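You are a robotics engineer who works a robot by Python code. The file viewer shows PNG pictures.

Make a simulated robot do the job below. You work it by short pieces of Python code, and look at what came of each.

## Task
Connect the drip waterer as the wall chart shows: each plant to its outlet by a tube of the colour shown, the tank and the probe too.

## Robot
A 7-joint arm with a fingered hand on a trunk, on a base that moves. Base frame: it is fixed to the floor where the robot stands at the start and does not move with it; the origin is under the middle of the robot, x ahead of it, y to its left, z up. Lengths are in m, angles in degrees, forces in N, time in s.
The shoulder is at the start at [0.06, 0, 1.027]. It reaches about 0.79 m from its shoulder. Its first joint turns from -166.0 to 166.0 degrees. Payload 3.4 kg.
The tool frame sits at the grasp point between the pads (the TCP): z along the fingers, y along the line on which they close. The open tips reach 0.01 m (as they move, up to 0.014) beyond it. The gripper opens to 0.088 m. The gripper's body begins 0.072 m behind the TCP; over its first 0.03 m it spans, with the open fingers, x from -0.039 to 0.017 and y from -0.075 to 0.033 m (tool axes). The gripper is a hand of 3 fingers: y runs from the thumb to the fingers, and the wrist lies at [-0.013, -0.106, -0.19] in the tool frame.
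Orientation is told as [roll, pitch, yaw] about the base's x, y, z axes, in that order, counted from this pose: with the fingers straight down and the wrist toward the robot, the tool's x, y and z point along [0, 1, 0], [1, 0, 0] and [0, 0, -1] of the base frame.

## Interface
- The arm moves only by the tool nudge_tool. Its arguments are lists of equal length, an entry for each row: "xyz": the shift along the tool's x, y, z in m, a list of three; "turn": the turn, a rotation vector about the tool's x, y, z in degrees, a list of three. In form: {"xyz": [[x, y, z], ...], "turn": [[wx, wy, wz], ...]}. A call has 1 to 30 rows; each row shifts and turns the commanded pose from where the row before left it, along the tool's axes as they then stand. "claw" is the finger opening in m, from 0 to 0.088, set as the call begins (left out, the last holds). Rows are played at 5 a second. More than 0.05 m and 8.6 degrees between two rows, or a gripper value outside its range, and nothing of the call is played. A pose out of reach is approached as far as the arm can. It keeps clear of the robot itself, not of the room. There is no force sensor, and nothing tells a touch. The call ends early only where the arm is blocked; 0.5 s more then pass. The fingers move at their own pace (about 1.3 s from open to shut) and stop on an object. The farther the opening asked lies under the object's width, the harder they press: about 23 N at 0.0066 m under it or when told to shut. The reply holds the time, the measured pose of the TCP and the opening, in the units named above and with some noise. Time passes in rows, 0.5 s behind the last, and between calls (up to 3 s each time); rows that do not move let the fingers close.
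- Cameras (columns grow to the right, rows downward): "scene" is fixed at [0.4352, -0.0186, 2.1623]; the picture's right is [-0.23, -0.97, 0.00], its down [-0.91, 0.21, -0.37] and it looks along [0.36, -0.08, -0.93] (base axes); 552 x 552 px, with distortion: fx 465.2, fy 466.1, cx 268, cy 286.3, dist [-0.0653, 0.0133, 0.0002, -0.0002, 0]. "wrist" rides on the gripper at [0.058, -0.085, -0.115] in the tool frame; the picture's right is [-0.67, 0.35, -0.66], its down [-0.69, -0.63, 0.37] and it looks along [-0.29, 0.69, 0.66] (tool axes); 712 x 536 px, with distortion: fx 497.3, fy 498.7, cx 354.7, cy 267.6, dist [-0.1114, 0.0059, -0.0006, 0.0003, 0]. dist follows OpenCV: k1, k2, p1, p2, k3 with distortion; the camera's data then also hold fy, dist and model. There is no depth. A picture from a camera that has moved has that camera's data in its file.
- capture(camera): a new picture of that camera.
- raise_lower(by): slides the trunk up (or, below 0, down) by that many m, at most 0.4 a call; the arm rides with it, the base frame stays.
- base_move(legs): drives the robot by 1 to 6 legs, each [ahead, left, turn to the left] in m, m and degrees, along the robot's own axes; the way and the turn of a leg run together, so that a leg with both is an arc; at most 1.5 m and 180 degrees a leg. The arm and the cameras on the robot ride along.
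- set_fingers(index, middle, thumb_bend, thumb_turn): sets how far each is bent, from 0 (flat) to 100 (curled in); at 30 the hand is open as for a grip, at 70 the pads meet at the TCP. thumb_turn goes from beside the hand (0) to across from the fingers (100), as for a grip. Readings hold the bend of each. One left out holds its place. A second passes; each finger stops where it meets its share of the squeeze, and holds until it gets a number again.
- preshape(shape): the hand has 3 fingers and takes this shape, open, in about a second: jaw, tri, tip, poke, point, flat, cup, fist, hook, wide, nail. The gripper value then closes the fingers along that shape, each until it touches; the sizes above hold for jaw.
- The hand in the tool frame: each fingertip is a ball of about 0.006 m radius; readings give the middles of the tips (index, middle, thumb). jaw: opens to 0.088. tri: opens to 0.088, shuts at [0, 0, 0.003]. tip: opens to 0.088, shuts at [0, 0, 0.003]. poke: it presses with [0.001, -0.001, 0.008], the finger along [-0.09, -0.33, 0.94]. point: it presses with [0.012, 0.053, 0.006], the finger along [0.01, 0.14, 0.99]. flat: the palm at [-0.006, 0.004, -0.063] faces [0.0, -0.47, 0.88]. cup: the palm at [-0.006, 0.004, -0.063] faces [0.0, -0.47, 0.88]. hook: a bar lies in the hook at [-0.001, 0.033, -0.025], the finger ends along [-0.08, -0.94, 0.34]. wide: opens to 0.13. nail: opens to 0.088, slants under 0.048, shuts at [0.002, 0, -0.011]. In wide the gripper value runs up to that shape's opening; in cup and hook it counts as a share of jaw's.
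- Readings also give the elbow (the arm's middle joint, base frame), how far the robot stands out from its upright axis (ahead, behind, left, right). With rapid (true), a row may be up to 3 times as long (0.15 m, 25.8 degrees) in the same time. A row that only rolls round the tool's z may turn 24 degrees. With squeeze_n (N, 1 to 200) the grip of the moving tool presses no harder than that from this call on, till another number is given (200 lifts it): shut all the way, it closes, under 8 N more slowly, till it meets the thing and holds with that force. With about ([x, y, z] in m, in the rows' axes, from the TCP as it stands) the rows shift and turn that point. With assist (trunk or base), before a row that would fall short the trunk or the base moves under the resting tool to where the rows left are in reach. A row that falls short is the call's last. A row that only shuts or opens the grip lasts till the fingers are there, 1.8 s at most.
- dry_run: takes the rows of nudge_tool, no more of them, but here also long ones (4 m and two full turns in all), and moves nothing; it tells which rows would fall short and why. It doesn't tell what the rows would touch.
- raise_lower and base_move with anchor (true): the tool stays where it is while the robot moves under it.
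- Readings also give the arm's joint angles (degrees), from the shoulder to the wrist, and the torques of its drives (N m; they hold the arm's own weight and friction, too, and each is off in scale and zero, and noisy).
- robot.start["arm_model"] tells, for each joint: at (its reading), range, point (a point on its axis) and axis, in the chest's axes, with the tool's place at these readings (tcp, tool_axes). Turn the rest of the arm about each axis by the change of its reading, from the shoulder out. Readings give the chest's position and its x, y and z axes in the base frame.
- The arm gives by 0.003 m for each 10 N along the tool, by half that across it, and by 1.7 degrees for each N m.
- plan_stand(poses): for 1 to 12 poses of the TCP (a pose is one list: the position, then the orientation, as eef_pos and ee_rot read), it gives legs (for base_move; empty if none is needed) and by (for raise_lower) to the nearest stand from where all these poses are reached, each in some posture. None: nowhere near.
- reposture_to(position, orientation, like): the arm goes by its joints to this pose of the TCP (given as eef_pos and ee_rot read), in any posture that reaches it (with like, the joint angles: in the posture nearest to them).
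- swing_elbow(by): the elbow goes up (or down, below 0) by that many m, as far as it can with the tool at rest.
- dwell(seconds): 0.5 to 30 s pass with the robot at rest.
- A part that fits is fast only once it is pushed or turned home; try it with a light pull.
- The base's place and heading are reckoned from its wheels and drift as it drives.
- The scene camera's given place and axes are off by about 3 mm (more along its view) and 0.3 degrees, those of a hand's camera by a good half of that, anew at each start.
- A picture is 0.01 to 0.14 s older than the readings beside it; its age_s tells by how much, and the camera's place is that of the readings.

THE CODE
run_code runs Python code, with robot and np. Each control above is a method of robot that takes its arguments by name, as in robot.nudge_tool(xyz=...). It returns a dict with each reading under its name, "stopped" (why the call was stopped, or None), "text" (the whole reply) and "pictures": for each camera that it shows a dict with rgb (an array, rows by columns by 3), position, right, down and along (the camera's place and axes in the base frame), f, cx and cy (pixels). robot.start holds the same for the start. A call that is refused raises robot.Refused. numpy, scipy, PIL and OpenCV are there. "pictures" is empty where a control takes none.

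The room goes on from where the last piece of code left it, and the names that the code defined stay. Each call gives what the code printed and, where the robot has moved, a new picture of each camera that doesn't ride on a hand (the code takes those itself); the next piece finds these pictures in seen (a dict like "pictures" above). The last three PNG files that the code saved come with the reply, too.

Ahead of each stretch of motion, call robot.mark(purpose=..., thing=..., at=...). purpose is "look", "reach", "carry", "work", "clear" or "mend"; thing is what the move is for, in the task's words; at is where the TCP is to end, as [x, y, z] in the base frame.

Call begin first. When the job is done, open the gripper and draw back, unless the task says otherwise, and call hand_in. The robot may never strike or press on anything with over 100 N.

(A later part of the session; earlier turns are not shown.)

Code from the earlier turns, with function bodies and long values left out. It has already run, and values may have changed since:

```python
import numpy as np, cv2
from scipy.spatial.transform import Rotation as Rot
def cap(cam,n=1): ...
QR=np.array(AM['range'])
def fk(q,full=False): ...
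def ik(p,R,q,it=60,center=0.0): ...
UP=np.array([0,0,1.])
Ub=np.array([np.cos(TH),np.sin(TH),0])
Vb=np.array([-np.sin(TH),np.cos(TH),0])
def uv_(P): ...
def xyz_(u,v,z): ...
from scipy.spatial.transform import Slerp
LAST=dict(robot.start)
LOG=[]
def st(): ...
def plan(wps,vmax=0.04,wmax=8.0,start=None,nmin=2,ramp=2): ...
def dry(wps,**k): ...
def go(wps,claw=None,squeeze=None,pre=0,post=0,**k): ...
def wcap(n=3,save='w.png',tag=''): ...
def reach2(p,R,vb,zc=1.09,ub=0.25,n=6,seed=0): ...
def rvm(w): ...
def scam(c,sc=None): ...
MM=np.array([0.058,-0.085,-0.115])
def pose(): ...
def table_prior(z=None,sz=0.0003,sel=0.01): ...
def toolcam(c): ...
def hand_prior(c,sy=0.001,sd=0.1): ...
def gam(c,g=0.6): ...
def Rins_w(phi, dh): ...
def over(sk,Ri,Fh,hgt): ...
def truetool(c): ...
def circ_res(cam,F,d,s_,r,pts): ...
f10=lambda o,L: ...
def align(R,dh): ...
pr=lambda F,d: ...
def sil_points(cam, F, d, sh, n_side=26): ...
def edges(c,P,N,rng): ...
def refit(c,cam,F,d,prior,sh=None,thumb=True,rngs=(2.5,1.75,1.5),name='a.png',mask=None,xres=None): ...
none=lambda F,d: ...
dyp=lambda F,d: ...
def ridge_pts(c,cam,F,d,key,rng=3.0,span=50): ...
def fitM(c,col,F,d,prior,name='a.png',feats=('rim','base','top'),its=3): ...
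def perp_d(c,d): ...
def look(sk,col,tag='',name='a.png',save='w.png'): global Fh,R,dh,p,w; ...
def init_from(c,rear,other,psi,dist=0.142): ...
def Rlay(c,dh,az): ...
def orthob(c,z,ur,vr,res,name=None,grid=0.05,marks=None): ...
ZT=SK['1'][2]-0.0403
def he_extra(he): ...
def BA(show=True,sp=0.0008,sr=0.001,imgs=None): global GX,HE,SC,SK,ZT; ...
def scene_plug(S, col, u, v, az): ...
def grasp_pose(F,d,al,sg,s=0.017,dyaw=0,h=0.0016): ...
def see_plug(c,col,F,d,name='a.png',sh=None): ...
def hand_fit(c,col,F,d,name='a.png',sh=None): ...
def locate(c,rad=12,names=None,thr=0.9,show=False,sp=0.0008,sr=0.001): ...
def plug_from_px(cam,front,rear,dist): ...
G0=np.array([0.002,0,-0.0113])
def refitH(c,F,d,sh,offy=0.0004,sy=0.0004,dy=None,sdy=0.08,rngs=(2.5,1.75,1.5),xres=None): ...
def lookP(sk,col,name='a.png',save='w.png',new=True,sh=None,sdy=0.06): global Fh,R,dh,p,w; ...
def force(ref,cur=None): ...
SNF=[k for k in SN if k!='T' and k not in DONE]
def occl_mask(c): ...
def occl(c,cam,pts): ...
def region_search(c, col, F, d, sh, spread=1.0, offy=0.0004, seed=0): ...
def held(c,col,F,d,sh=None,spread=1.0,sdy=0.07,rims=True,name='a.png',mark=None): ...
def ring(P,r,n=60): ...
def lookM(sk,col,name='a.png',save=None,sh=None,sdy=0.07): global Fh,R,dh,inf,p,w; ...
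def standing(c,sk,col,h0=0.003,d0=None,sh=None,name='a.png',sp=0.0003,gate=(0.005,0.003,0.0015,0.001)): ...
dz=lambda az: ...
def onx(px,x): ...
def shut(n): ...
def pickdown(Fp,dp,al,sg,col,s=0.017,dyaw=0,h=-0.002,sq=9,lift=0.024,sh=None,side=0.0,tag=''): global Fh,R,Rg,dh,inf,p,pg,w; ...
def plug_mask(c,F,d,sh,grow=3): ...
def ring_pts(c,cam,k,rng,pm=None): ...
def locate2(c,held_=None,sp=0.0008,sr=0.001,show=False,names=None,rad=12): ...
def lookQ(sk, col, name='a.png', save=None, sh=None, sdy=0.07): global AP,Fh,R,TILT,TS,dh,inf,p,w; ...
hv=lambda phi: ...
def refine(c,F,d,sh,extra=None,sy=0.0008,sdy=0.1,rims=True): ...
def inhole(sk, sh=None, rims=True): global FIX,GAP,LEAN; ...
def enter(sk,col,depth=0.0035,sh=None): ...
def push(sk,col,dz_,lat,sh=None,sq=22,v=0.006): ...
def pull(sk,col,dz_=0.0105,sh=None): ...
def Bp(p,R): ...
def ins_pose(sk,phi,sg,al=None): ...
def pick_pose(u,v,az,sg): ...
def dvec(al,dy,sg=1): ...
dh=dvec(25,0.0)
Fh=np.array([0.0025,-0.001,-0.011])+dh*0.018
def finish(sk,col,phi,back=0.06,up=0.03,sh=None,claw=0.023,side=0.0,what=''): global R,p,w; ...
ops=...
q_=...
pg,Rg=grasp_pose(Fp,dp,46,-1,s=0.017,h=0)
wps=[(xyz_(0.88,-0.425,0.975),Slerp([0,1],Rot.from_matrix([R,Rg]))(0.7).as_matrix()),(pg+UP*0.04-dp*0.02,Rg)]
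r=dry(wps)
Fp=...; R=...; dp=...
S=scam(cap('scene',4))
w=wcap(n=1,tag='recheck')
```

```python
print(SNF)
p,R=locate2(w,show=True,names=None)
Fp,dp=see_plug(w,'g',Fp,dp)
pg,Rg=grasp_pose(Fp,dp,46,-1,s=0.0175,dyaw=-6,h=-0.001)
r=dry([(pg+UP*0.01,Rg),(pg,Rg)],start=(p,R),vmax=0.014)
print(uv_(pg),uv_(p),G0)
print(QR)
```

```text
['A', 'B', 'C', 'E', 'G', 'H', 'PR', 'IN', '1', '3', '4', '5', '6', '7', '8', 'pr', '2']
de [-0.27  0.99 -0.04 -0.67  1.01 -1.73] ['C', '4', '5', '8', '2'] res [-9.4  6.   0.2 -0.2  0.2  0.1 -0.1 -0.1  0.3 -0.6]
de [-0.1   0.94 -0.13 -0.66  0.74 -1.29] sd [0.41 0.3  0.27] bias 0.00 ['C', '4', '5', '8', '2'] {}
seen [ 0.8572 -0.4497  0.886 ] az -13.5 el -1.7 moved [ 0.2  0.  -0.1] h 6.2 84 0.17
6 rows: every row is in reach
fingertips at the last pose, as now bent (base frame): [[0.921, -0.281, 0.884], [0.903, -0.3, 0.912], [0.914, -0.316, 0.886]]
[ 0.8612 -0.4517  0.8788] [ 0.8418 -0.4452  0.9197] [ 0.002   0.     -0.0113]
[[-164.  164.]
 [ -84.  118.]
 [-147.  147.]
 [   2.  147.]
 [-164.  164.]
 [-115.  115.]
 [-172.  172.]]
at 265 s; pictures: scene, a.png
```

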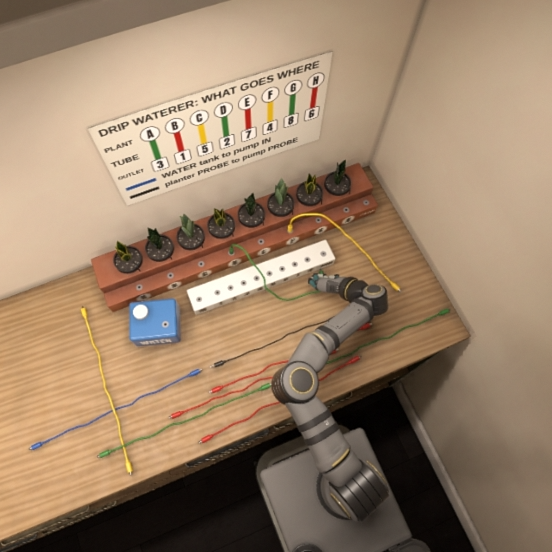

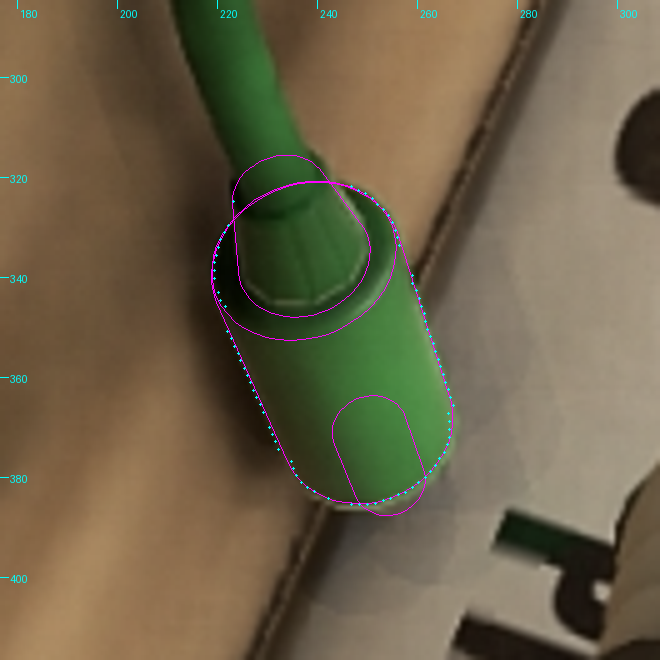

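```python
robot.mark(purpose='reach',thing='green tube, free plug',at=list(map(float,pg)))
pickdown(Fp,dp,46,-1,'g',s=0.0175,dyaw=-6,h=-0.001,sq=10,tag='G3b')
```

```text
down force [ 0.5 -0.4 -2.5] closed [-1.1 -2.4 -5.6] gap 0.013
t 268.4 uvz [ 0.8621 -0.4522  0.903 ] rpy [-46.0, -0.1, 80.3] gap 0.009 q [-11.5, 82.2, -75.3, 82.2, 136.1, 87.4, -164.0] elb [ 0.5663 -0.2399  1.1095]
   tips [[0.0024, 0.0085, -0.0096], [-0.0076, -0.0013, -0.0473], [0.0018, -0.0122, -0.0123]] bend [74.0, 99.0, 50.0, 100.0] tq [1.15, -12.19, -5.86, -0.75, 0.49, 0.29, 0.01]
de [-0.81 -1.42  0.06  1.02  0.17  0.7 ] ['3', '4', '5'] res [ 0.6 -0.2  0.6 -0.6 -8.2  0.9]
held al 44.7 dy 0.007 (region -0.021) s -15.2 out 1.0 n 37 med 0.10 dl -0.14  thumb x 1.8
F [-0.008  -0.0012  0.0005] d [-0.7107  0.0073  0.7035]
at 268 s; pictures: scene, w.png, a.png
```

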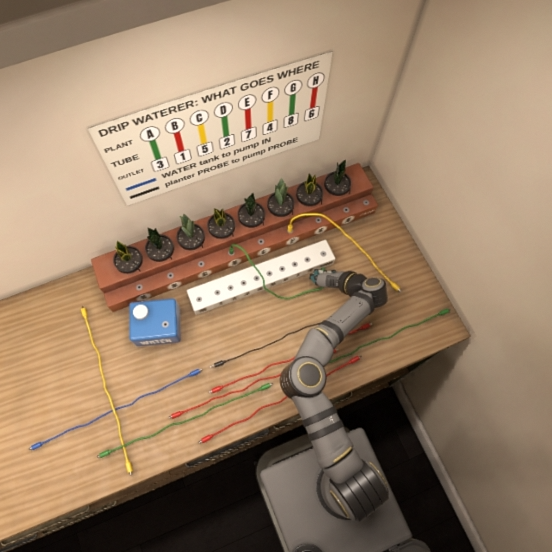

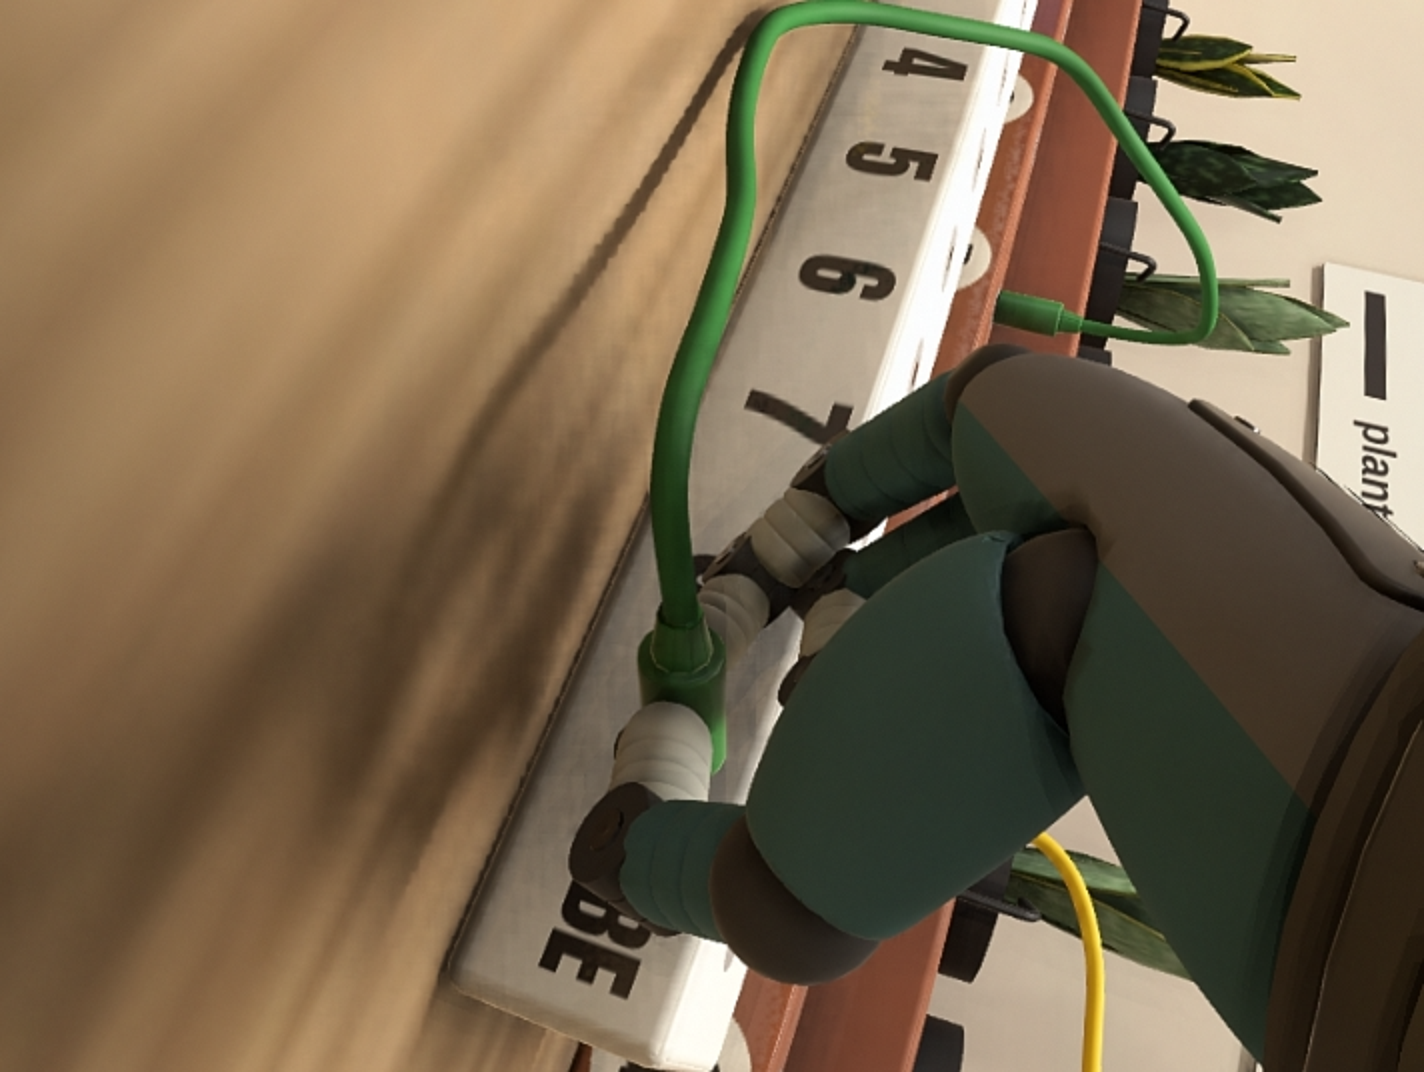

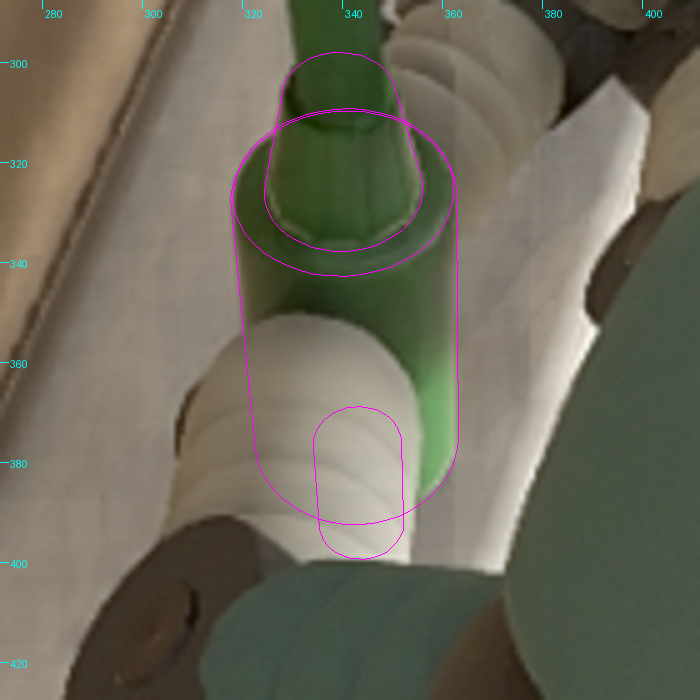

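```python
Fh,dh,inf=held(w,'g',Fh,dh,sdy=0.08,spread=0.7)
def rollpath(R0,R1,sign=+1):
    # orientation path from R0 to R1: fingers' direction swung the short way, plus a roll about them in the given sense
    z0,z1=R0[:,2],R1[:,2]
    a0,a1=np.arctan2(z0[1],z0[0]),np.arctan2(z1[1],z1[0]);da=(a1-a0+np.pi)%(2*np.pi)-np.pi
    Ra=rvm(UP*da)@R0;ax=np.cross(Ra[:,2],z1);s_=np.linalg.norm(ax);tl=ax/s_*np.arcsin(min(s_,1)) if s_>1e-9 else np.zeros(3)
    Rb=rvm(tl)@Ra;M=Rb.T@R1;ro=np.arctan2(M[1,0],M[0,0])
    if sign>0 and ro<0: ro+=2*np.pi
    if sign<0 and ro>0: ro-=2*np.pi
    tl0=rvm(-UP*da)@tl
    def f(t,ty=None):
        ty=t if ty is None else ty
        return rvm(UP*da*ty)@rvm(tl0*ty)@R0@rvm(np.array([0,0,ro*t]))
    f.roll=np.degrees(ro);f.yaw=np.degrees(da);return f
def qtrace(wps,start=None,q=None,every=3,**k):
    x,t,poses=plan(wps,start=start,**k);q=np.array(LAST['joint angles'] if q is None else q,float);Rc=np.array(LAST['chest axes']).T;pc=np.array(LAST['chest'] if 'chest' in LAST else LAST['chest position']);out=[]
    for i,(pp,RR) in enumerate(poses):
        q,e=ik(Rc.T@(pp-pc),Rc.T@RR,q,30,0.0)
        if i%every==0 or i==len(poses)-1: print(i,uv_(pp).round(3),np.round(q).astype(int),'%.1f'%(e*1e3),'cam',uv_(pp+RR@MM).round(3))
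    return q
print([k for k in LAST if k not in('text',)])
p,R=pose()
Ri=Rins_w(35,dh);f=rollpath(R,Ri);print(f.roll,f.yaw)
pe=over('2',Ri,Fh,0.012)
wps=[(xyz_(0.82,-0.44,0.96),f(0.03)),(xyz_(0.745,-0.36,1.02),f(0.35)),(xyz_(0.725,-0.24,1.03),f(0.8)),(xyz_(0.79,-0.165,1.01),Ri)]
r=dry(wps,start=(p,R),vmax=0.03,wmax=8)
qtrace(wps,start=(p,R),vmax=0.03,wmax=8)
```

```text
held al 44.7 dy 0.010 (region -0.016) s -15.3 out 1.0 n 43 med 0.08 dl -0.14 {'rim': (11, 0.01), 'base': (13, -0.39), 'top': (9, 0.56)} thumb x 1.8
['stopped', 'clock', 'eef_pos', 'ee_rot', 'finger_gap', 'shape', 'bend', 'fingertips', 'joint angles', 'joint torques', 'elbow', "joints allow a turn about the tool's z of", 'trunk travel left (down, up)', 'robot x, y, heading', 'stands out', 'chest position', 'chest axes', 'pictures']
180.65322793558371 54.34737581816009
23 rows: would fall short: row 15, 16, 17, 18, 19 (row 15: joint 4 at its end (1 is at the shoulder); short by 0.015 m and 8.0 degrees; another posture of the arm reaches the last pose; with assist the robot looks for a place from which the rows are in reach)
fingertips at the last pose, as now bent (base frame): [[0.81, -0.038, 1.019], [0.778, -0.053, 1.037], [0.794, -0.024, 1.02]]
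0 [ 0.856 -0.452  0.912] [ -12   81  -76   85  136   89 -164] 0.0 cam [ 0.711 -0.491  0.949]
3 [ 0.81  -0.435  0.969] [ -20   72  -80  101  133   96 -161] 0.0 cam [ 0.662 -0.467  0.998]
6 [ 0.767 -0.396  1.005] [ -29   61  -80  120  135   97 -150] 0.0 cam [ 0.614 -0.405  1.018]
9 [ 0.743 -0.354  1.021] [ -42   50  -81  136  143   90 -139] 0.0 cam [ 0.59  -0.334  1.031]
12 [ 0.733 -0.315  1.026] [ -61   41  -87  145  149   73 -125] 0.0 cam [ 0.588 -0.271  1.058]
15 [ 0.726 -0.273  1.029] [ -86   35  -96  147  159   51 -110] 26.2 cam [ 0.596 -0.216  1.088]
18 [ 0.73  -0.225  1.029] [-102   41  -99  147  164   28  -83] 1.7 cam [ 0.619 -0.166  1.119]
21 [ 0.782 -0.173  1.013] [-90  33 -81 128 164   6 -67] 0.1 cam [ 0.697 -0.124  1.132]
22 [ 0.79  -0.165  1.01 ] [-86  32 -76 125 164   3 -66] 0.1 cam [ 0.709 -0.119  1.133]
at 268 s; pictures: scene, a.png
```

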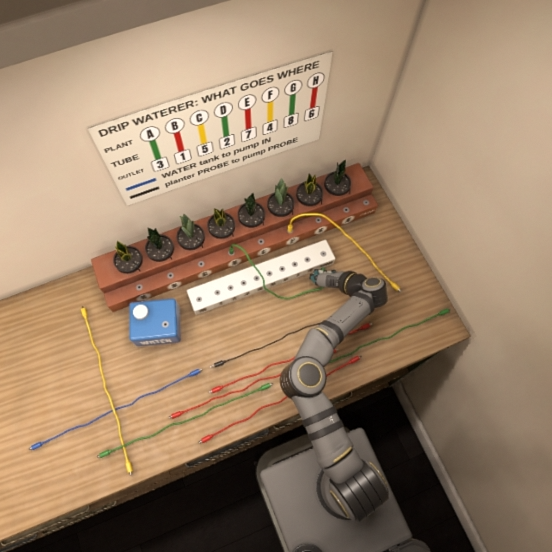

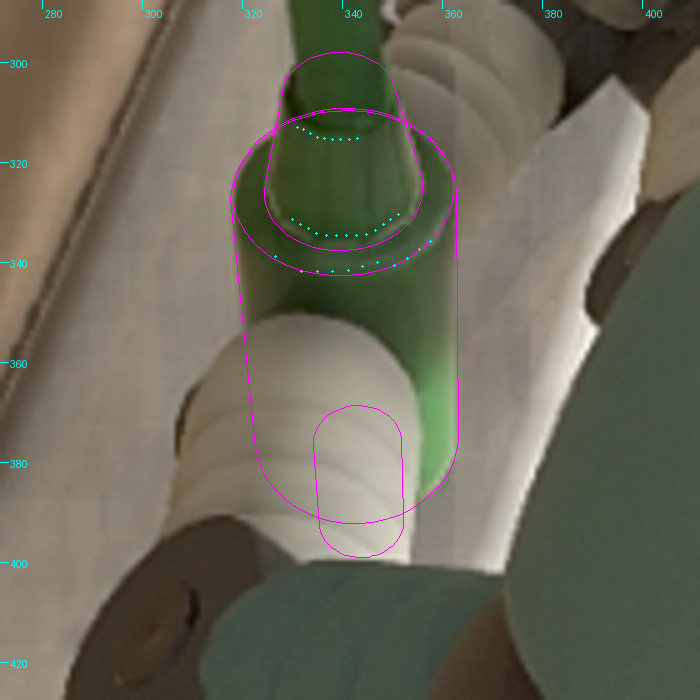

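```python
last=None
for L in LOG:
    if L.get('joint angles') is not None and (last is None or np.abs(np.array(L['joint angles'])-last).max()>12):
        print(L['clock'],uv_(L['eef_pos']).round(3),np.round(L['joint angles']).astype(int),L['ee_rot'],round(L['chest position'][2],3));last=np.array(L['joint angles'])
wps=[(xyz_(0.83,-0.44,0.96),f(0.03)),(xyz_(0.785,-0.36,1.03),f(0.38,0.1)),(xyz_(0.775,-0.24,1.045),f(0.85,0.45)),(xyz_(0.82,-0.165,1.02),f(1,0.9)),(pe+UP*0.02,Ri),(pe,Ri)]
r=dry(wps,start=(p,R),vmax=0.035,wmax=8.5)
qtrace(wps,start=(p,R),vmax=0.035,wmax=8.5)
```

```text
2.4 [ 0.479 -0.566  1.194] [ 53  -1 -24  79  36  92 -73] [0.0, -0.1, 9.4] 1.027
8.2 [ 0.834 -0.448  0.934] [  46   38   33  104   49  -15 -118] [-39.9, 0.0, 32.6] 1.087
11.4 [ 0.839 -0.477  0.888] [  51   49   36   99   36  -18 -114] [-40.3, -0.6, 32.0] 1.087
17.4 [ 1.012 -0.226  0.972] [ -3  59 -12  59  84  17 -19] [50.2, -0.5, -25.3] 1.085
19.4 [ 1.009 -0.224  0.951] [  1  60  -4  63 114  15 -55] [53.2, -3.2, -25.4] 1.085
37.7 [ 1.005 -0.226  0.94 ] [ -1  64 -10  68 147  33 -79] [64.2, -8.6, -26.0] 1.086
42.6 [ 0.825 -0.436  0.914] [   3   39  -26   95   76   29 -128] [-27.1, 5.6, 46.3] 1.086
54.1 [ 0.79  -0.022  0.926] [-20  41 -13  95  90  44 -65] [39.9, 0.0, 30.3] 1.086
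64.3 [ 1.004 -0.217  0.973] [-35  67 -49  60  33   5 -43] [-51.9, -7.1, 42.1] 1.085
70.1 [ 0.959 -0.295  0.97 ] [-23  62 -54  61  63  37   8] [20.0, -0.3, -25.3] 1.085
71.8 [ 0.968 -0.284  0.933] [-25  73 -62  52  56  41  29] [15.0, 0.3, -33.2] 1.085
79.1 [ 0.775 -0.224  0.894] [-31  35 -40 120 116  33 -81] [24.8, -0.4, -2.5] 1.087
84.2 [ 0.776 -0.162  0.928] [-14  46 -30  93  85  70 -73] [40.2, -0.1, 37.7] 1.087
103.2 [ 0.914 -0.188  0.957] [-60  81 -78  72  36  28 -17] [-53.4, 0.0, 24.7] 1.085
116.6 [ 0.783 -0.521  0.92 ] [-34  79 -76  88  42  29 -13] [-44.2, 0.0, -20.2] 1.088
126.1 [ 1.013 -0.219  0.954] [-37  78 -69  60  74  20  52] [46.0, -2.2, -49.9] 1.084
150.7 [ 0.835 -0.38   0.998] [-50  68 -84 118 138  44 -27] [47.3, -6.1, -50.5] 1.085
155.2 [ 0.88  -0.508  0.993] [ -35  102 -100   83   91   25  -65] [-69.6, -0.2, 9.7] 1.085
157.0 [ 0.782 -0.429  1.002] [ -56   89  -98  120  125   50 -111] [-50.4, -0.1, 25.0] 1.084
161.4 [ 0.818 -0.353  0.909] [-59 103 -94  97  72  55  91] [35.8, -0.2, -97.5] 1.089
171.5 [ 0.881 -0.344  1.044] [ -34   59  -81   91  113   73 -158] [-49.7, 8.3, 81.7] 1.086
174.1 [ 1.021 -0.225  0.961] [ -26   80  -71   51  122   46 -139] [-54.0, 5.7, 78.9] 1.089
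183.9 [ 0.881 -0.344  1.039] [ -37   59  -79   99  125   72 -167] [-56.6, 1.9, 78.8] 1.087
193.8 [ 0.81  -0.476  0.913] [-32  95 -94  73  55  68 107] [29.8, -0.2, -121.1] 1.083
194.8 [ 0.813 -0.482  0.902] [-25  96 -94  61  53  77 119] [29.8, 0.3, -130.3] 1.083
204.2 [ 0.885 -0.189  0.939] [-72  94 -89  94  74  33  79] [45.0, -3.4, -67.4] 1.083
207.8 [ 0.805 -0.501  0.896] [-24  97 -94  63  54  74 117] [29.9, -0.1, -130.2] 1.086
213.9 [ 0.884 -0.189  0.939] [-72  94 -88  95  75  32  78] [45.1, -3.6, -67.0] 1.085
225.4 [ 1.014 -0.222  0.951] [-38  89 -86  54  74  32  68] [41.9, -3.5, -54.3] 1.083
231.6 [ 0.948 -0.247  0.967] [-51  78 -79  83  88  25  39] [41.8, -3.5, -54.2] 1.086
234.0 [ 0.827 -0.163  0.911] [-57  72 -74 109 133  63 -44] [37.3, 0.1, -5.2] 1.087
243.7 [ 1.018 -0.413  0.963] [  -5   87  -80   45  147   56 -151] [-60.6, -0.8, 74.1] 1.082
253.9 [ 1.024 -0.413  0.947] [  11   91  -79   17  142   53 -146] [-59.0, 0.1, 80.8] 1.082
262.3 [ 0.965 -0.394  0.99 ] [ -15   78  -78   68  141   72 -160] [-58.9, 0.1, 80.8] 1.081
264.5 [ 0.842 -0.444  0.92 ] [ -17   79  -77   92  134   88 -165] [-46.2, -0.2, 77.9] 1.081
26 rows: every row is in reach
fingertips at the last pose, as now bent (base frame): [[0.935, -0.032, 0.947], [0.903, -0.048, 0.965], [0.919, -0.018, 0.948]]
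0 [ 0.856 -0.451  0.914] [ -13   81  -76   85  135   89 -164] 0.0 cam [ 0.711 -0.49   0.952]
3 [ 0.818 -0.429  0.979] [ -22   70  -79  103  135   93 -157] 0.0 cam [ 0.667 -0.45   1.002]
6 [ 0.796 -0.395  1.013] [ -36   59  -80  121  143   84 -145] 0.0 cam [ 0.643 -0.376  1.022]
9 [ 0.785 -0.359  1.03 ] [ -54   49  -81  134  157   66 -136] 0.0 cam [ 0.643 -0.298  1.039]
12 [ 0.779 -0.323  1.038] [ -73   60  -89  138  164   48 -105] 14.3 cam [ 0.657 -0.235  1.071]
15 [ 0.776 -0.283  1.044] [-87  62 -92 136 164  22 -75] 0.1 cam [ 0.676 -0.184  1.107]
18 [ 0.779 -0.223  1.043] [-95  49 -90 129 164  -2 -61] 0.1 cam [ 0.698 -0.136  1.142]
21 [ 0.843 -0.167  1.009] [-70  37 -64 112 164  -3 -62] 0.1 cam [ 0.766 -0.116  1.132]
24 [ 0.914 -0.18   0.952] [-44  48 -44  95 162   3 -65] 0.0 cam [ 0.833 -0.134  1.075]
25 [ 0.914 -0.18   0.938] [-45  50 -44  95 164   4 -64] 0.0 cam [ 0.833 -0.134  1.061]
at 268 s; pictures: scene
```

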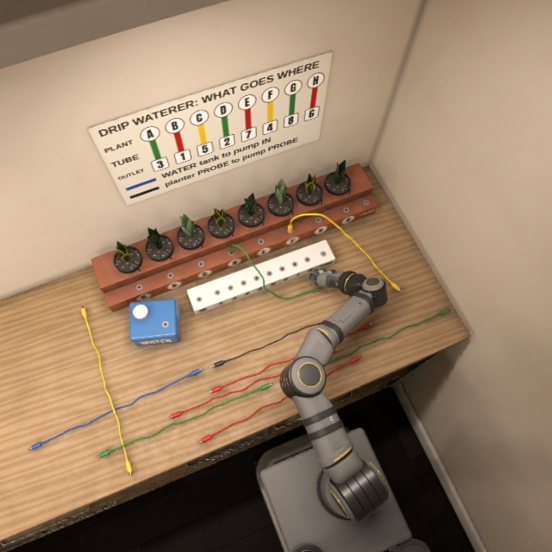

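```python
Ri=Rins_w(18,dh);f=rollpath(R,Ri);pe=over('2',Ri,Fh,0.012)
wps=[(xyz_(0.83,-0.445,0.96),f(0.04,0)),(xyz_(0.79,-0.39,1.02),f(0.45,0.0)),(xyz_(0.775,-0.28,1.035),f(0.95,0.15)),(xyz_(0.81,-0.18,1.015),f(1,0.7)),(pe+UP*0.025-Ub*0.012,Ri),(pe,Ri)]
r=dry(wps,start=(p,R),vmax=0.035,wmax=8.5)
qtrace(wps,start=(p,R),vmax=0.035,wmax=8.5,every=2)
```

```text
30 rows: would fall short: row 12, 13, 14, 15, 16, 17, 18, 19, 20, 21, 22 (row 12: joint 5 at its end (1 is at the shoulder); short by 0.01 m and 9.0 degrees; another posture of the arm reaches the last pose; with assist the robot looks for a place from which the rows are in reach)
fingertips at the last pose, as now bent (base frame): [[0.933, -0.034, 0.947], [0.898, -0.04, 0.965], [0.921, -0.016, 0.947]]
0 [ 0.856 -0.452  0.914] [ -13   81  -76   85  136   89 -164] 0.0 cam [ 0.711 -0.49   0.951]
2 [ 0.828 -0.444  0.963] [ -19   73  -79   98  134   92 -160] 0.0 cam [ 0.679 -0.47   0.992]
4 [ 0.814 -0.433  0.985] [ -24   67  -78  109  139   88 -153] 0.0 cam [ 0.661 -0.433  1.   ]
6 [ 0.804 -0.422  1.   ] [ -31   61  -77  118  146   81 -146] 0.0 cam [ 0.653 -0.393  1.008]
8 [ 0.797 -0.409  1.011] [ -39   54  -76  126  154   72 -140] 0.0 cam [ 0.654 -0.352  1.017]
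10 [ 0.791 -0.395  1.018] [ -48   47  -74  132  164   60 -139] 10.5 cam [ 0.662 -0.311  1.029]
12 [ 0.787 -0.38   1.023] [-64  77 -87 135 164  49 -96] 42.1 cam [ 0.675 -0.276  1.045]
14 [ 0.783 -0.364  1.027] [-73  89 -91 134 162  33 -61] 0.0 cam [ 0.691 -0.246  1.066]
16 [ 0.779 -0.346  1.031] [-79  75 -89 132 156  13 -53] 0.0 cam [ 0.708 -0.223  1.09 ]
18 [ 0.777 -0.324  1.033] [-83  61 -87 126 156  -7 -48] 0.0 cam [ 0.725 -0.203  1.114]
20 [ 0.775 -0.297  1.035] [-84  53 -84 119 163 -24 -44] 0.0 cam [ 0.74  -0.187  1.137]
22 [ 0.78  -0.247  1.032] [-86  47 -80 115 164 -31 -39] 0.1 cam [ 0.745 -0.152  1.148]
24 [ 0.803 -0.184  1.019] [-84  46 -73 109 164 -30 -39] 0.1 cam [ 0.756 -0.102  1.14 ]
26 [ 0.864 -0.181  0.99 ] [-67  49 -61 100 164 -20 -44] 0.1 cam [ 0.805 -0.108  1.113]
28 [ 0.91  -0.182  0.951] [-54  56 -53  89 164 -15 -46] 0.1 cam [ 0.845 -0.114  1.074]
29 [ 0.915 -0.182  0.938] [-53  59 -52  88 164 -14 -45] 0.1 cam [ 0.85  -0.114  1.061]
at 268 s; pictures: scene
```

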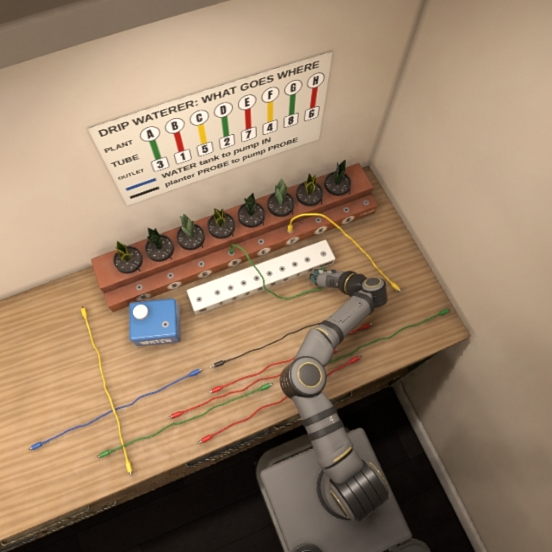

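```python
def chest():
    return np.array(LAST['chest position']),np.array(LAST['chest axes']).T
def ikw(P,R,q,center=0.0,it=60):
    pc,Rc=chest();return ik(Rc.T@(P-pc),Rc.T@R,q,it,center)
def fkw(q):
    pc,Rc=chest();a,b=fk(q);return pc+Rc@a,Rc@b
def jpath(q0,q1,R0,R1):
    # orientations as the joints would give them on a straight way, pinned to R0 and R1 at the ends
    q0=np.array(q0,float);q1=np.array(q1,float)
    e0=Rot.from_matrix(R0@fkw(q0)[1].T).as_rotvec();e1=Rot.from_matrix(R1@fkw(q1)[1].T).as_rotvec()
    return lambda t:rvm(e0*(1-t)+e1*t)@fkw(q0+(q1-q0)*t)[1]
q1,e=ikw(pe,Ri,[-72,94,-89,94,74,33,79]);print(q1,e)
q0=np.array(LAST['joint angles'])
for t in np.linspace(0,1,9):
    P_,R_=fkw(q0+(q1-q0)*t);print('%.2f'%t,uv_(P_).round(3),'z',uv_(R_[:,2]).round(2),'plug',uv_(R_@dh).round(2),'cam',uv_(R_@MM).round(3))
f=jpath(q0,q1,R,Ri)
wps=[(xyz_(0.835,-0.445,0.955),f(0.04)),(xyz_(0.80,-0.41,1.01),f(0.25)),(xyz_(0.78,-0.35,1.03),f(0.5)),(xyz_(0.775,-0.27,1.035),f(0.75)),(xyz_(0.81,-0.185,1.015),f(0.97)),(pe+UP*0.025-Ub*0.012,Ri),(pe,Ri)]
r=dry(wps,start=(p,R),vmax=0.035,wmax=8.5)
qtrace(wps,start=(p,R),vmax=0.035,wmax=8.5,every=2)
```

```text
[-65.0582  88.7761 -85.7724  87.7931  78.9346  30.8936  71.4298] 6.962696930005502e-05
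0.00 [ 0.863 -0.452  0.903] z [ 0.68 -0.24 -0.7 ] plug [ 0.95 -0.32  0.02] cam [-0.144 -0.039  0.038]
0.12 [ 0.856 -0.415  0.875] z [ 0.38 -0.22 -0.9 ] plug [ 0.78 -0.54 -0.32] cam [-0.135 -0.011  0.073]
0.25 [ 0.849 -0.38   0.859] z [ 0.11 -0.16 -0.98] plug [ 0.47 -0.68 -0.55] cam [-0.115  0.018  0.101]
0.38 [ 0.848 -0.347  0.852] z [-0.06 -0.06 -1.  ] plug [ 0.13 -0.73 -0.67] cam [-0.089  0.044  0.118]
0.50 [ 0.853 -0.315  0.852] z [-0.11  0.04 -0.99] plug [-0.16 -0.68 -0.72] cam [-0.063  0.064  0.125]
0.62 [ 0.866 -0.286  0.859] z [-0.02  0.13 -0.99] plug [-0.34 -0.54 -0.77] cam [-0.045  0.076  0.127]
0.75 [ 0.883 -0.255  0.876] z [ 0.17  0.18 -0.97] plug [-0.37 -0.36 -0.86] cam [-0.039  0.08   0.126]
0.88 [ 0.9   -0.222  0.902] z [ 0.42  0.2  -0.88] plug [-0.24 -0.18 -0.95] cam [-0.045  0.077  0.126]
1.00 [ 0.915 -0.182  0.938] z [ 0.68  0.22 -0.7 ] plug [ 0.  0. -1.] cam [-0.064  0.068  0.123]
27 rows: every row is in reach
fingertips at the last pose, as now bent (base frame): [[0.932, -0.034, 0.947], [0.897, -0.04, 0.965], [0.921, -0.016, 0.948]]
0 [ 0.856 -0.452  0.914] [ -13   81  -77   84  134   88 -162] 0.0 cam [ 0.712 -0.49   0.955]
2 [ 0.831 -0.442  0.962] [ -18   74  -82   91  126   91 -149] 0.0 cam [ 0.688 -0.467  1.017]
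4 [ 0.815 -0.43   0.989] [ -23   70  -87   93  117   88 -129] 0.0 cam [ 0.68  -0.433  1.064]
6 [ 0.803 -0.415  1.006] [ -26   69  -91   91  109   87 -109] 0.0 cam [ 0.683 -0.401  1.102]
8 [ 0.793 -0.397  1.017] [-32  68 -94  94 104  84 -90] 0.0 cam [ 0.688 -0.362  1.125]
10 [ 0.785 -0.374  1.025] [-38  69 -98  97  99  81 -71] 0.0 cam [ 0.699 -0.322  1.142]
12 [ 0.78  -0.349  1.03 ] [ -44   71 -102   98   94   80  -50] 0.0 cam [ 0.717 -0.285  1.155]
14 [ 0.777 -0.319  1.033] [ -54   75 -105  106   94   74  -32] 0.0 cam [ 0.723 -0.247  1.158]
16 [ 0.775 -0.286  1.035] [ -63   80 -109  111   92   70  -10] 0.0 cam [ 0.731 -0.207  1.161]
18 [ 0.778 -0.246  1.033] [ -72   86 -110  115   92   66   12] 0.0 cam [ 0.735 -0.169  1.16 ]
20 [ 0.795 -0.199  1.024] [ -80   94 -108  116   93   59   37] 0.1 cam [ 0.742 -0.127  1.15 ]
22 [ 0.833 -0.183  1.005] [ -78   99 -105  109   94   53   56] 0.0 cam [ 0.773 -0.114  1.128]
24 [ 0.893 -0.182  0.972] [ -68  101 -102   94   95   48   66] 0.1 cam [ 0.83  -0.114  1.095]
26 [ 0.915 -0.182  0.938] [ -64  104 -100   88   96   44   70] 0.0 cam [ 0.85  -0.114  1.061]
at 268 s; pictures: scene
```

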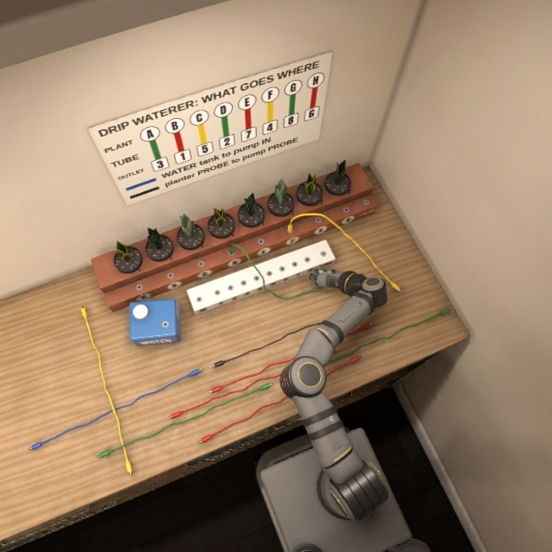

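```python
robot.mark(purpose='carry',thing='green tube to outlet 2',at=list(map(float,over('2',Ri,Fh,0.0))))
go(wps,start=(p,R),vmax=0.035,wmax=8.5,squeeze=22,claw=0.0);st()
lookQ('2','g',save='w.png')
S=scam(cap('scene',2));orthob(S,0.93,(0.65,1.1),(-0.55,0.1),0.0008,'o.png')
```

```text
t 274.4 uvz [ 0.9163 -0.18    0.937 ] rpy [45.1, 0.4, -62.8] gap 0.0065 q [-64.4, 102.4, -98.0, 87.0, 93.3, 42.5, 71.1] elb [ 0.4483 -0.044   1.0332]
   tips [[0.0024, 0.0085, -0.0096], [-0.0078, -0.0007, -0.0502], [0.0022, -0.0111, -0.0121]] bend [74.0, 100.0, 50.0, 100.0] tq [1.4, -10.32, -6.26, 1.76, -0.02, -0.67, -0.02]
held al 32.7 dy 0.020 (region 0.036) s -15.9 out 1.6 n 52 med 0.25 dl -0.09 {'rim': (13, 0.01), 'base': (13, 0.09), 'top': (13, -0.09)} thumb x 2.2
['E', 'G', '1', '7', '8', 'pr'] {'C': 14, '1': 26, '3': 11, '4': 10} tip-sock [-3.6  0.2  1.3] tilt [-11.4  -4.3] axis at pinch [ 1.4  2.  25.6] t 274.4
at 277 s; pictures: scene, w.png, a.png, o.png
```

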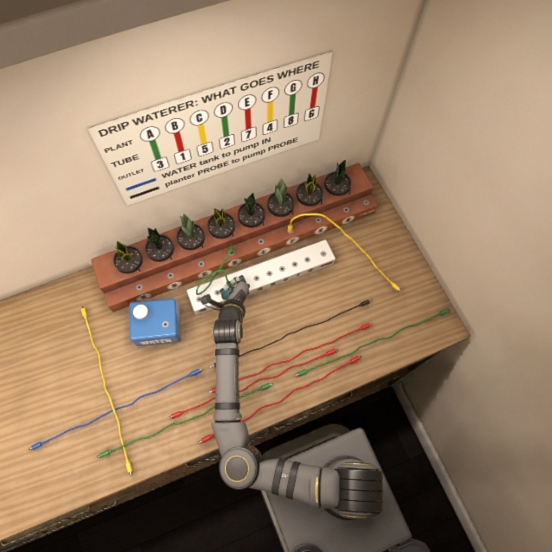

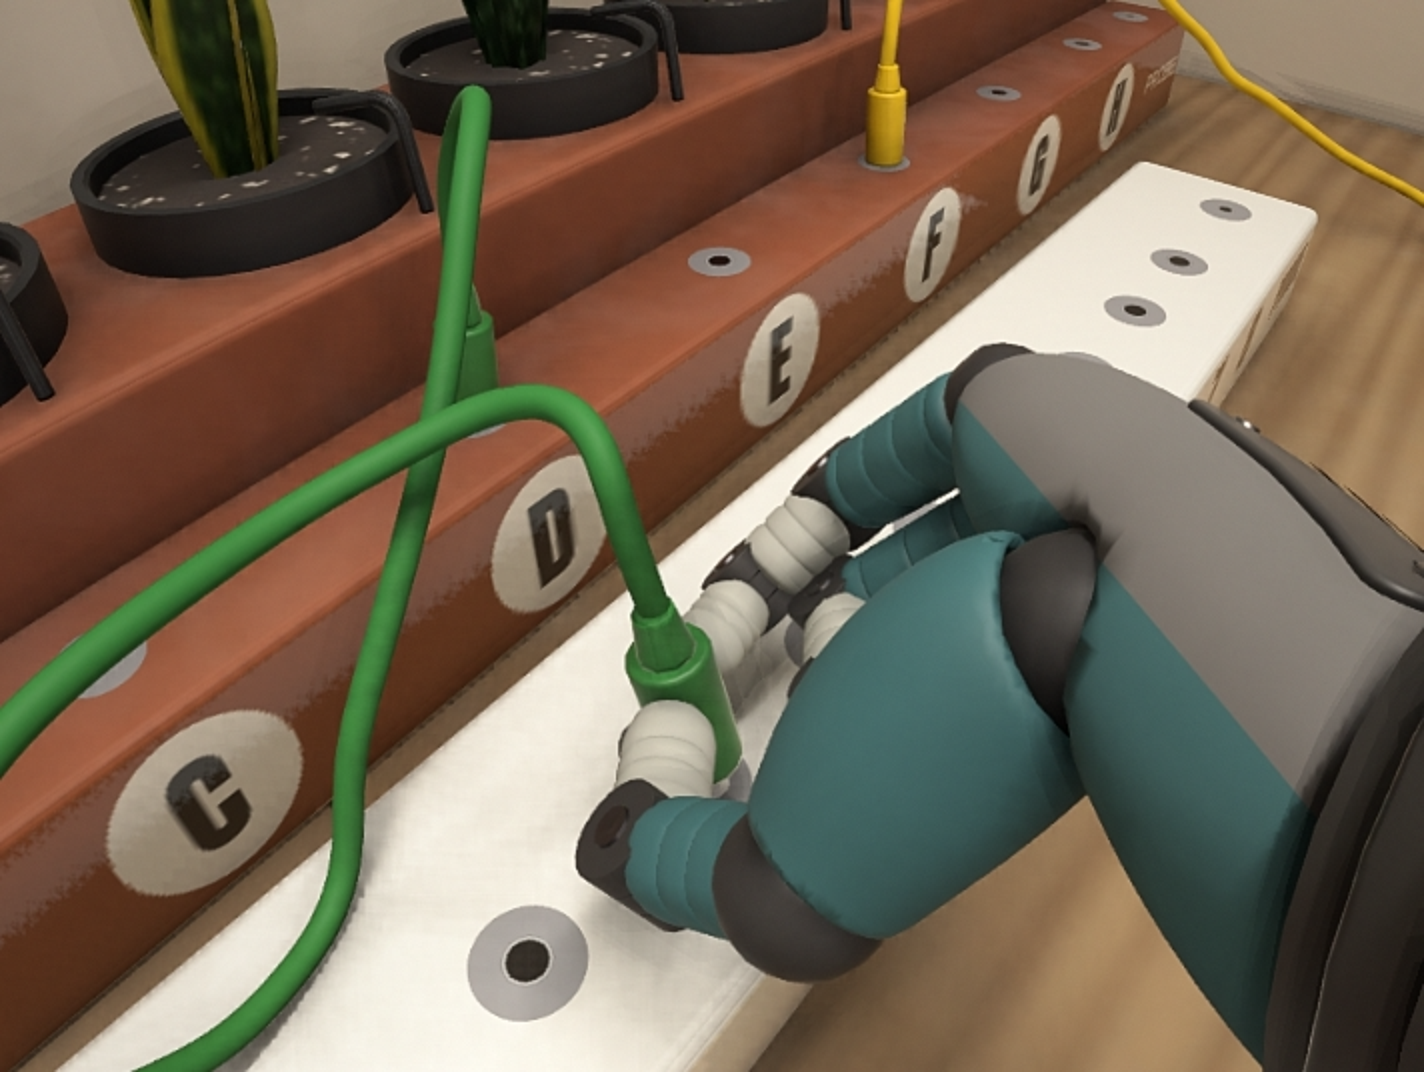

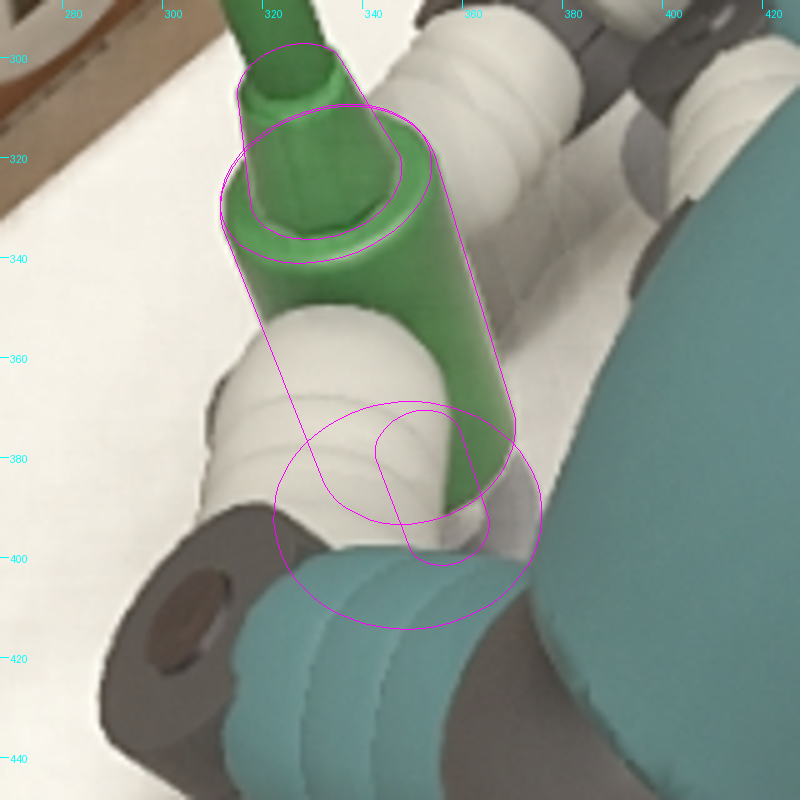

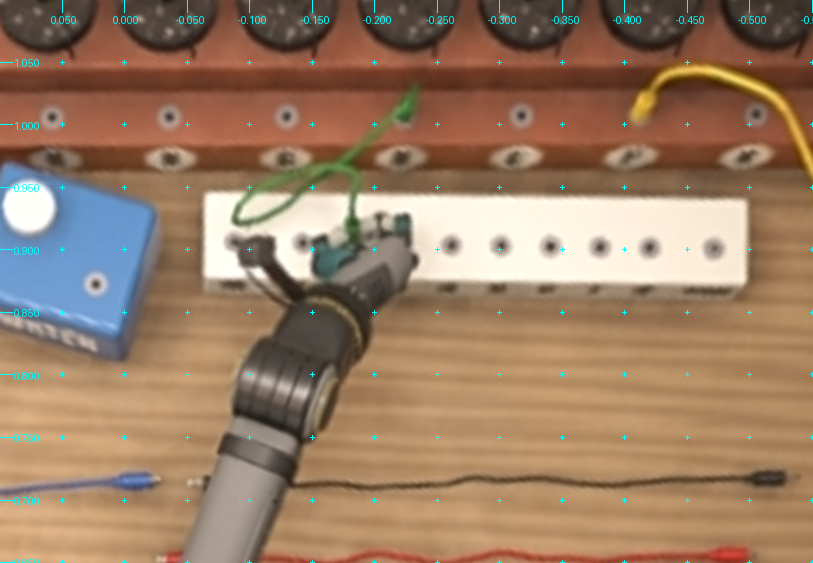

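```python
Ri=align(R,dh);pe=over('2',Ri,Fh,0.009+0.0018)
go([(pe,Ri)],start=(p,R),vmax=0.01,wmax=6);st()
lookQ('2','g');REF=dict(LAST)
```

```text
t 278.6 uvz [ 0.9151 -0.1817  0.94  ] rpy [57.3, 1.0, -63.0] gap 0.007 q [-69.0, 101.5, -91.4, 94.0, 102.9, 28.6, 68.3] elb [ 0.4291 -0.0317  1.0268]
   tips [[0.003, 0.0085, -0.011], [-0.0073, -0.0022, -0.0488], [0.0037, -0.0127, -0.0116]] bend [74.0, 100.0, 50.0, 100.0] tq [1.76, -9.86, -6.91, 1.41, -0.03, -0.74, 0.02]
held al 37.1 dy -0.030 (region -0.021) s -15.1 out 2.0 n 52 med 0.25 dl -0.14 {'rim': (13, -0.01), 'base': (13, 0.18), 'top': (13, -0.2)} thumb x 3.7
['E', 'G', 'H', '1', '6', '7', '8', 'pr'] {'C': 18, 'D': 34, '1': 24, '4': 9} tip-sock [1.2 1.6 4.2] tilt [3.4 4.1] axis at pinch [-0.2 -0.1 28.2] t 278.6
at 279 s; pictures: scene, a.png
```

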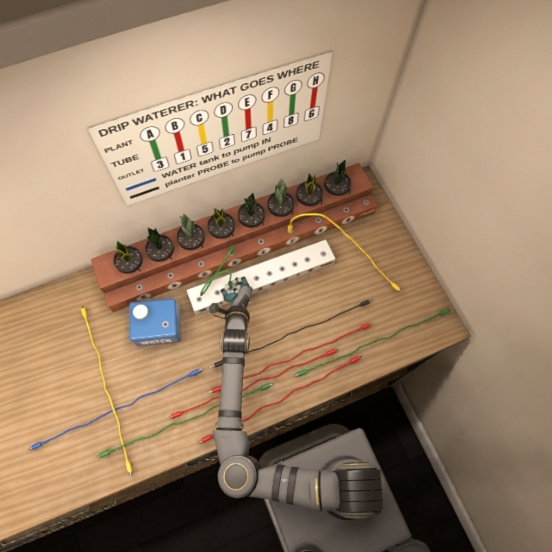

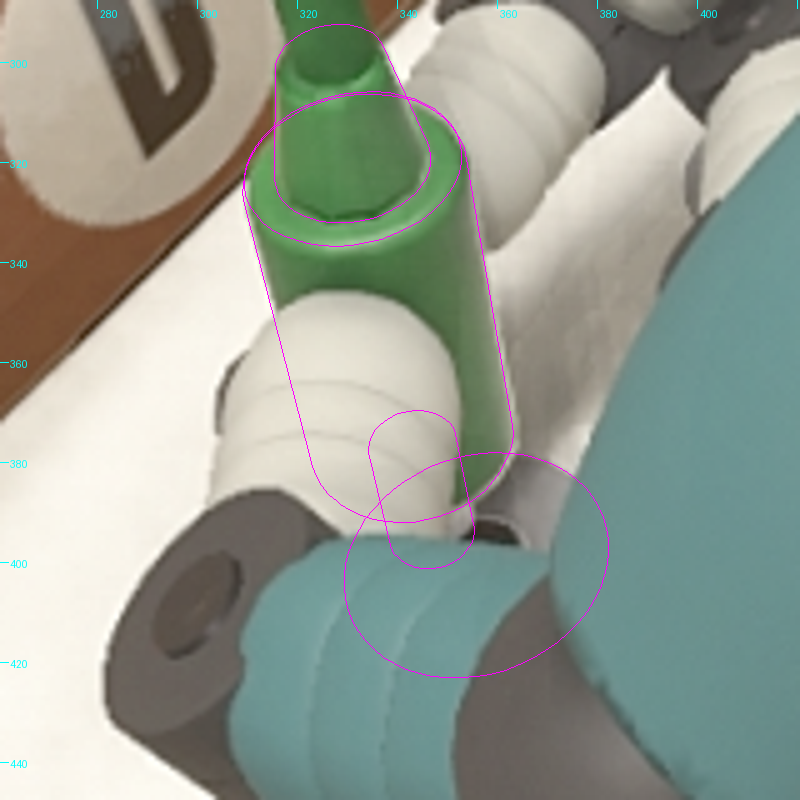

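```python
enter('2','g');st()
```

```text
force [-2.3 -1.4 -1.7]
held al 36.9 dy 0.020 (region -0.009) s -15.8 out 1.1 n 48 med 0.30 dl -0.13 {'rim': (13, -0.08), 'base': (13, 0.1), 'top': (10, -0.04)} thumb x 3.7
['C', 'E', 'G', 'H', '1', '6', '7', '8', 'pr'] {'C': 48, 'D': 28, '1': 22, '3': 12, '4': 18} tip-sock [-0.1  0.2 -1.6] tilt [ 0.6 -2.7] axis at pinch [-0.4  1.4 23.2] t 280.1
   in hole: gap 7.1 lean [-0.7  2.6] fix [ 0.3 -1.2] {'n': 57, 'med': 0.28, 'dl': np.float64(-0.12)}
t 280.1 uvz [ 0.9163 -0.1799  0.9324] rpy [53.0, -1.7, -62.5] gap 0.0067 q [-68.3, 101.9, -92.2, 92.0, 97.0, 30.3, 69.7] elb [ 0.432  -0.0326  1.0244]
   tips [[0.0062, 0.0077, -0.011], [-0.0073, -0.0022, -0.0488], [0.0037, -0.0127, -0.0116]] bend [74.0, 100.0, 50.0, 100.0] tq [2.66, -9.39, -5.67, 2.2, -0.27, -0.21, -0.08]
at 280 s; pictures: scene, a.png
```

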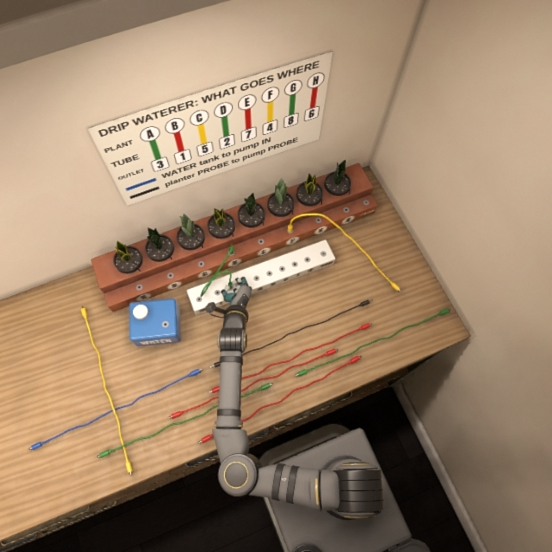

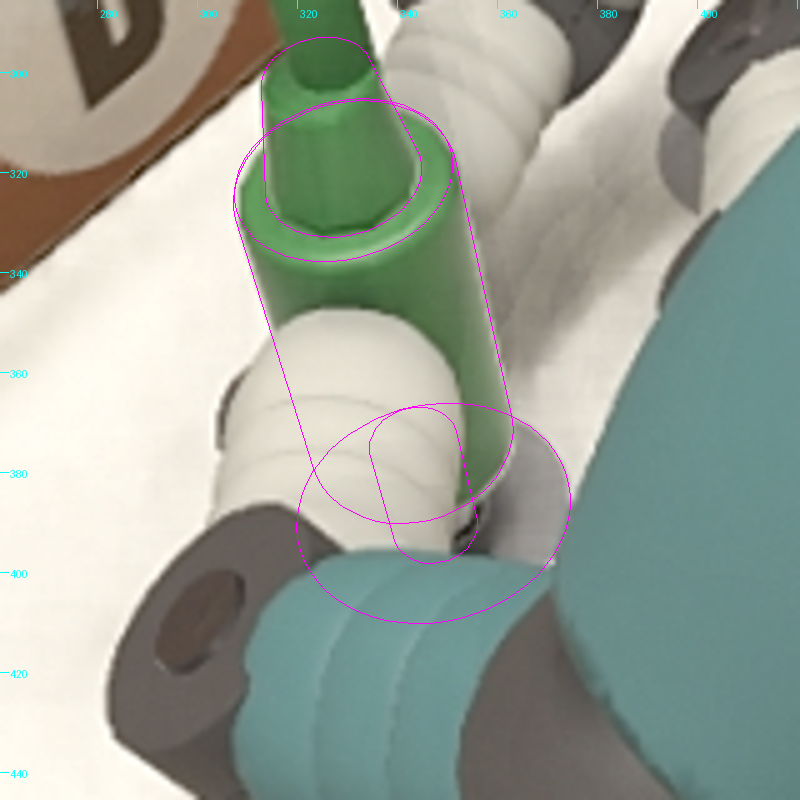

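```python
def push(sk,col,dz_,lat,sh=None,sq=22,v=0.006,roll=0.0):
    # roll: share of the lean along the pinch line that is taken out by rolling the hand about the pinch
    lat=np.array(lat,float);y=R[:,1]-UP*R[2,1];y/=np.linalg.norm(y);ly=(Ub*LEAN[0]+Vb*LEAN[1])@y
    Rn=rvm(np.cross(y,UP)*np.radians(ly*roll))@R;G=Fh+dh*inf['s'];p0=p+R@G-Rn@G
    go([(p0+lat*0.7-UP*dz_*0.3,Rn),(p0+lat-UP*dz_,Rn)],start=(p,R),vmax=v,squeeze=sq);print('force',force(REF));lookQ(sk,col,sh=sh);inhole(sk,sh)
robot.mark(purpose='work',thing='green tube in outlet 2',at=list(map(float,over('2',R,Fh,0.0))))
push('2','g',0.0135,FIX+Ub*-0.0005+Vb*0.0006,roll=0.6);st()
```

```text
force [ -4.8   2.6 -14.6]
held al 37.4 dy -0.131 (region -0.105) s -13.5 out 2.0 n 43 med 0.11 dl -0.08 {'rim': (13, -0.09), 'base': (13, 0.04), 'top': (13, -0.08)} thumb x 6.9
['C', 'E', 'G', 'H', '1', '6', '7', '8', 'pr'] {'C': 43, 'D': 21, '1': 28, '3': 13} tip-sock [-0.3  0.1 -5.4] tilt [-1.3  6.8] axis at pinch [ 0.3 -2.6 17. ] t 281.6
   in hole: gap 3.3 lean [ 1.7 -7.3] fix [-0.6  2.6] {'n': 59, 'med': 0.12, 'dl': np.float64(-0.07)}
t 281.6 uvz [ 0.9161 -0.1835  0.926 ] rpy [53.3, -0.6, -62.7] gap 0.0073 q [-67.8, 101.6, -90.9, 91.8, 98.4, 29.5, 69.0] elb [ 0.4315 -0.0341  1.0274]
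   tips [[0.0031, 0.0079, -0.0115], [-0.0073, -0.0022, -0.0488], [0.0069, -0.0112, -0.013]] bend [74.0, 100.0, 50.0, 100.0] tq [0.29, -6.21, 1.04, -0.82, -0.36, 2.66, -0.4]
at 282 s; pictures: scene, a.png
```

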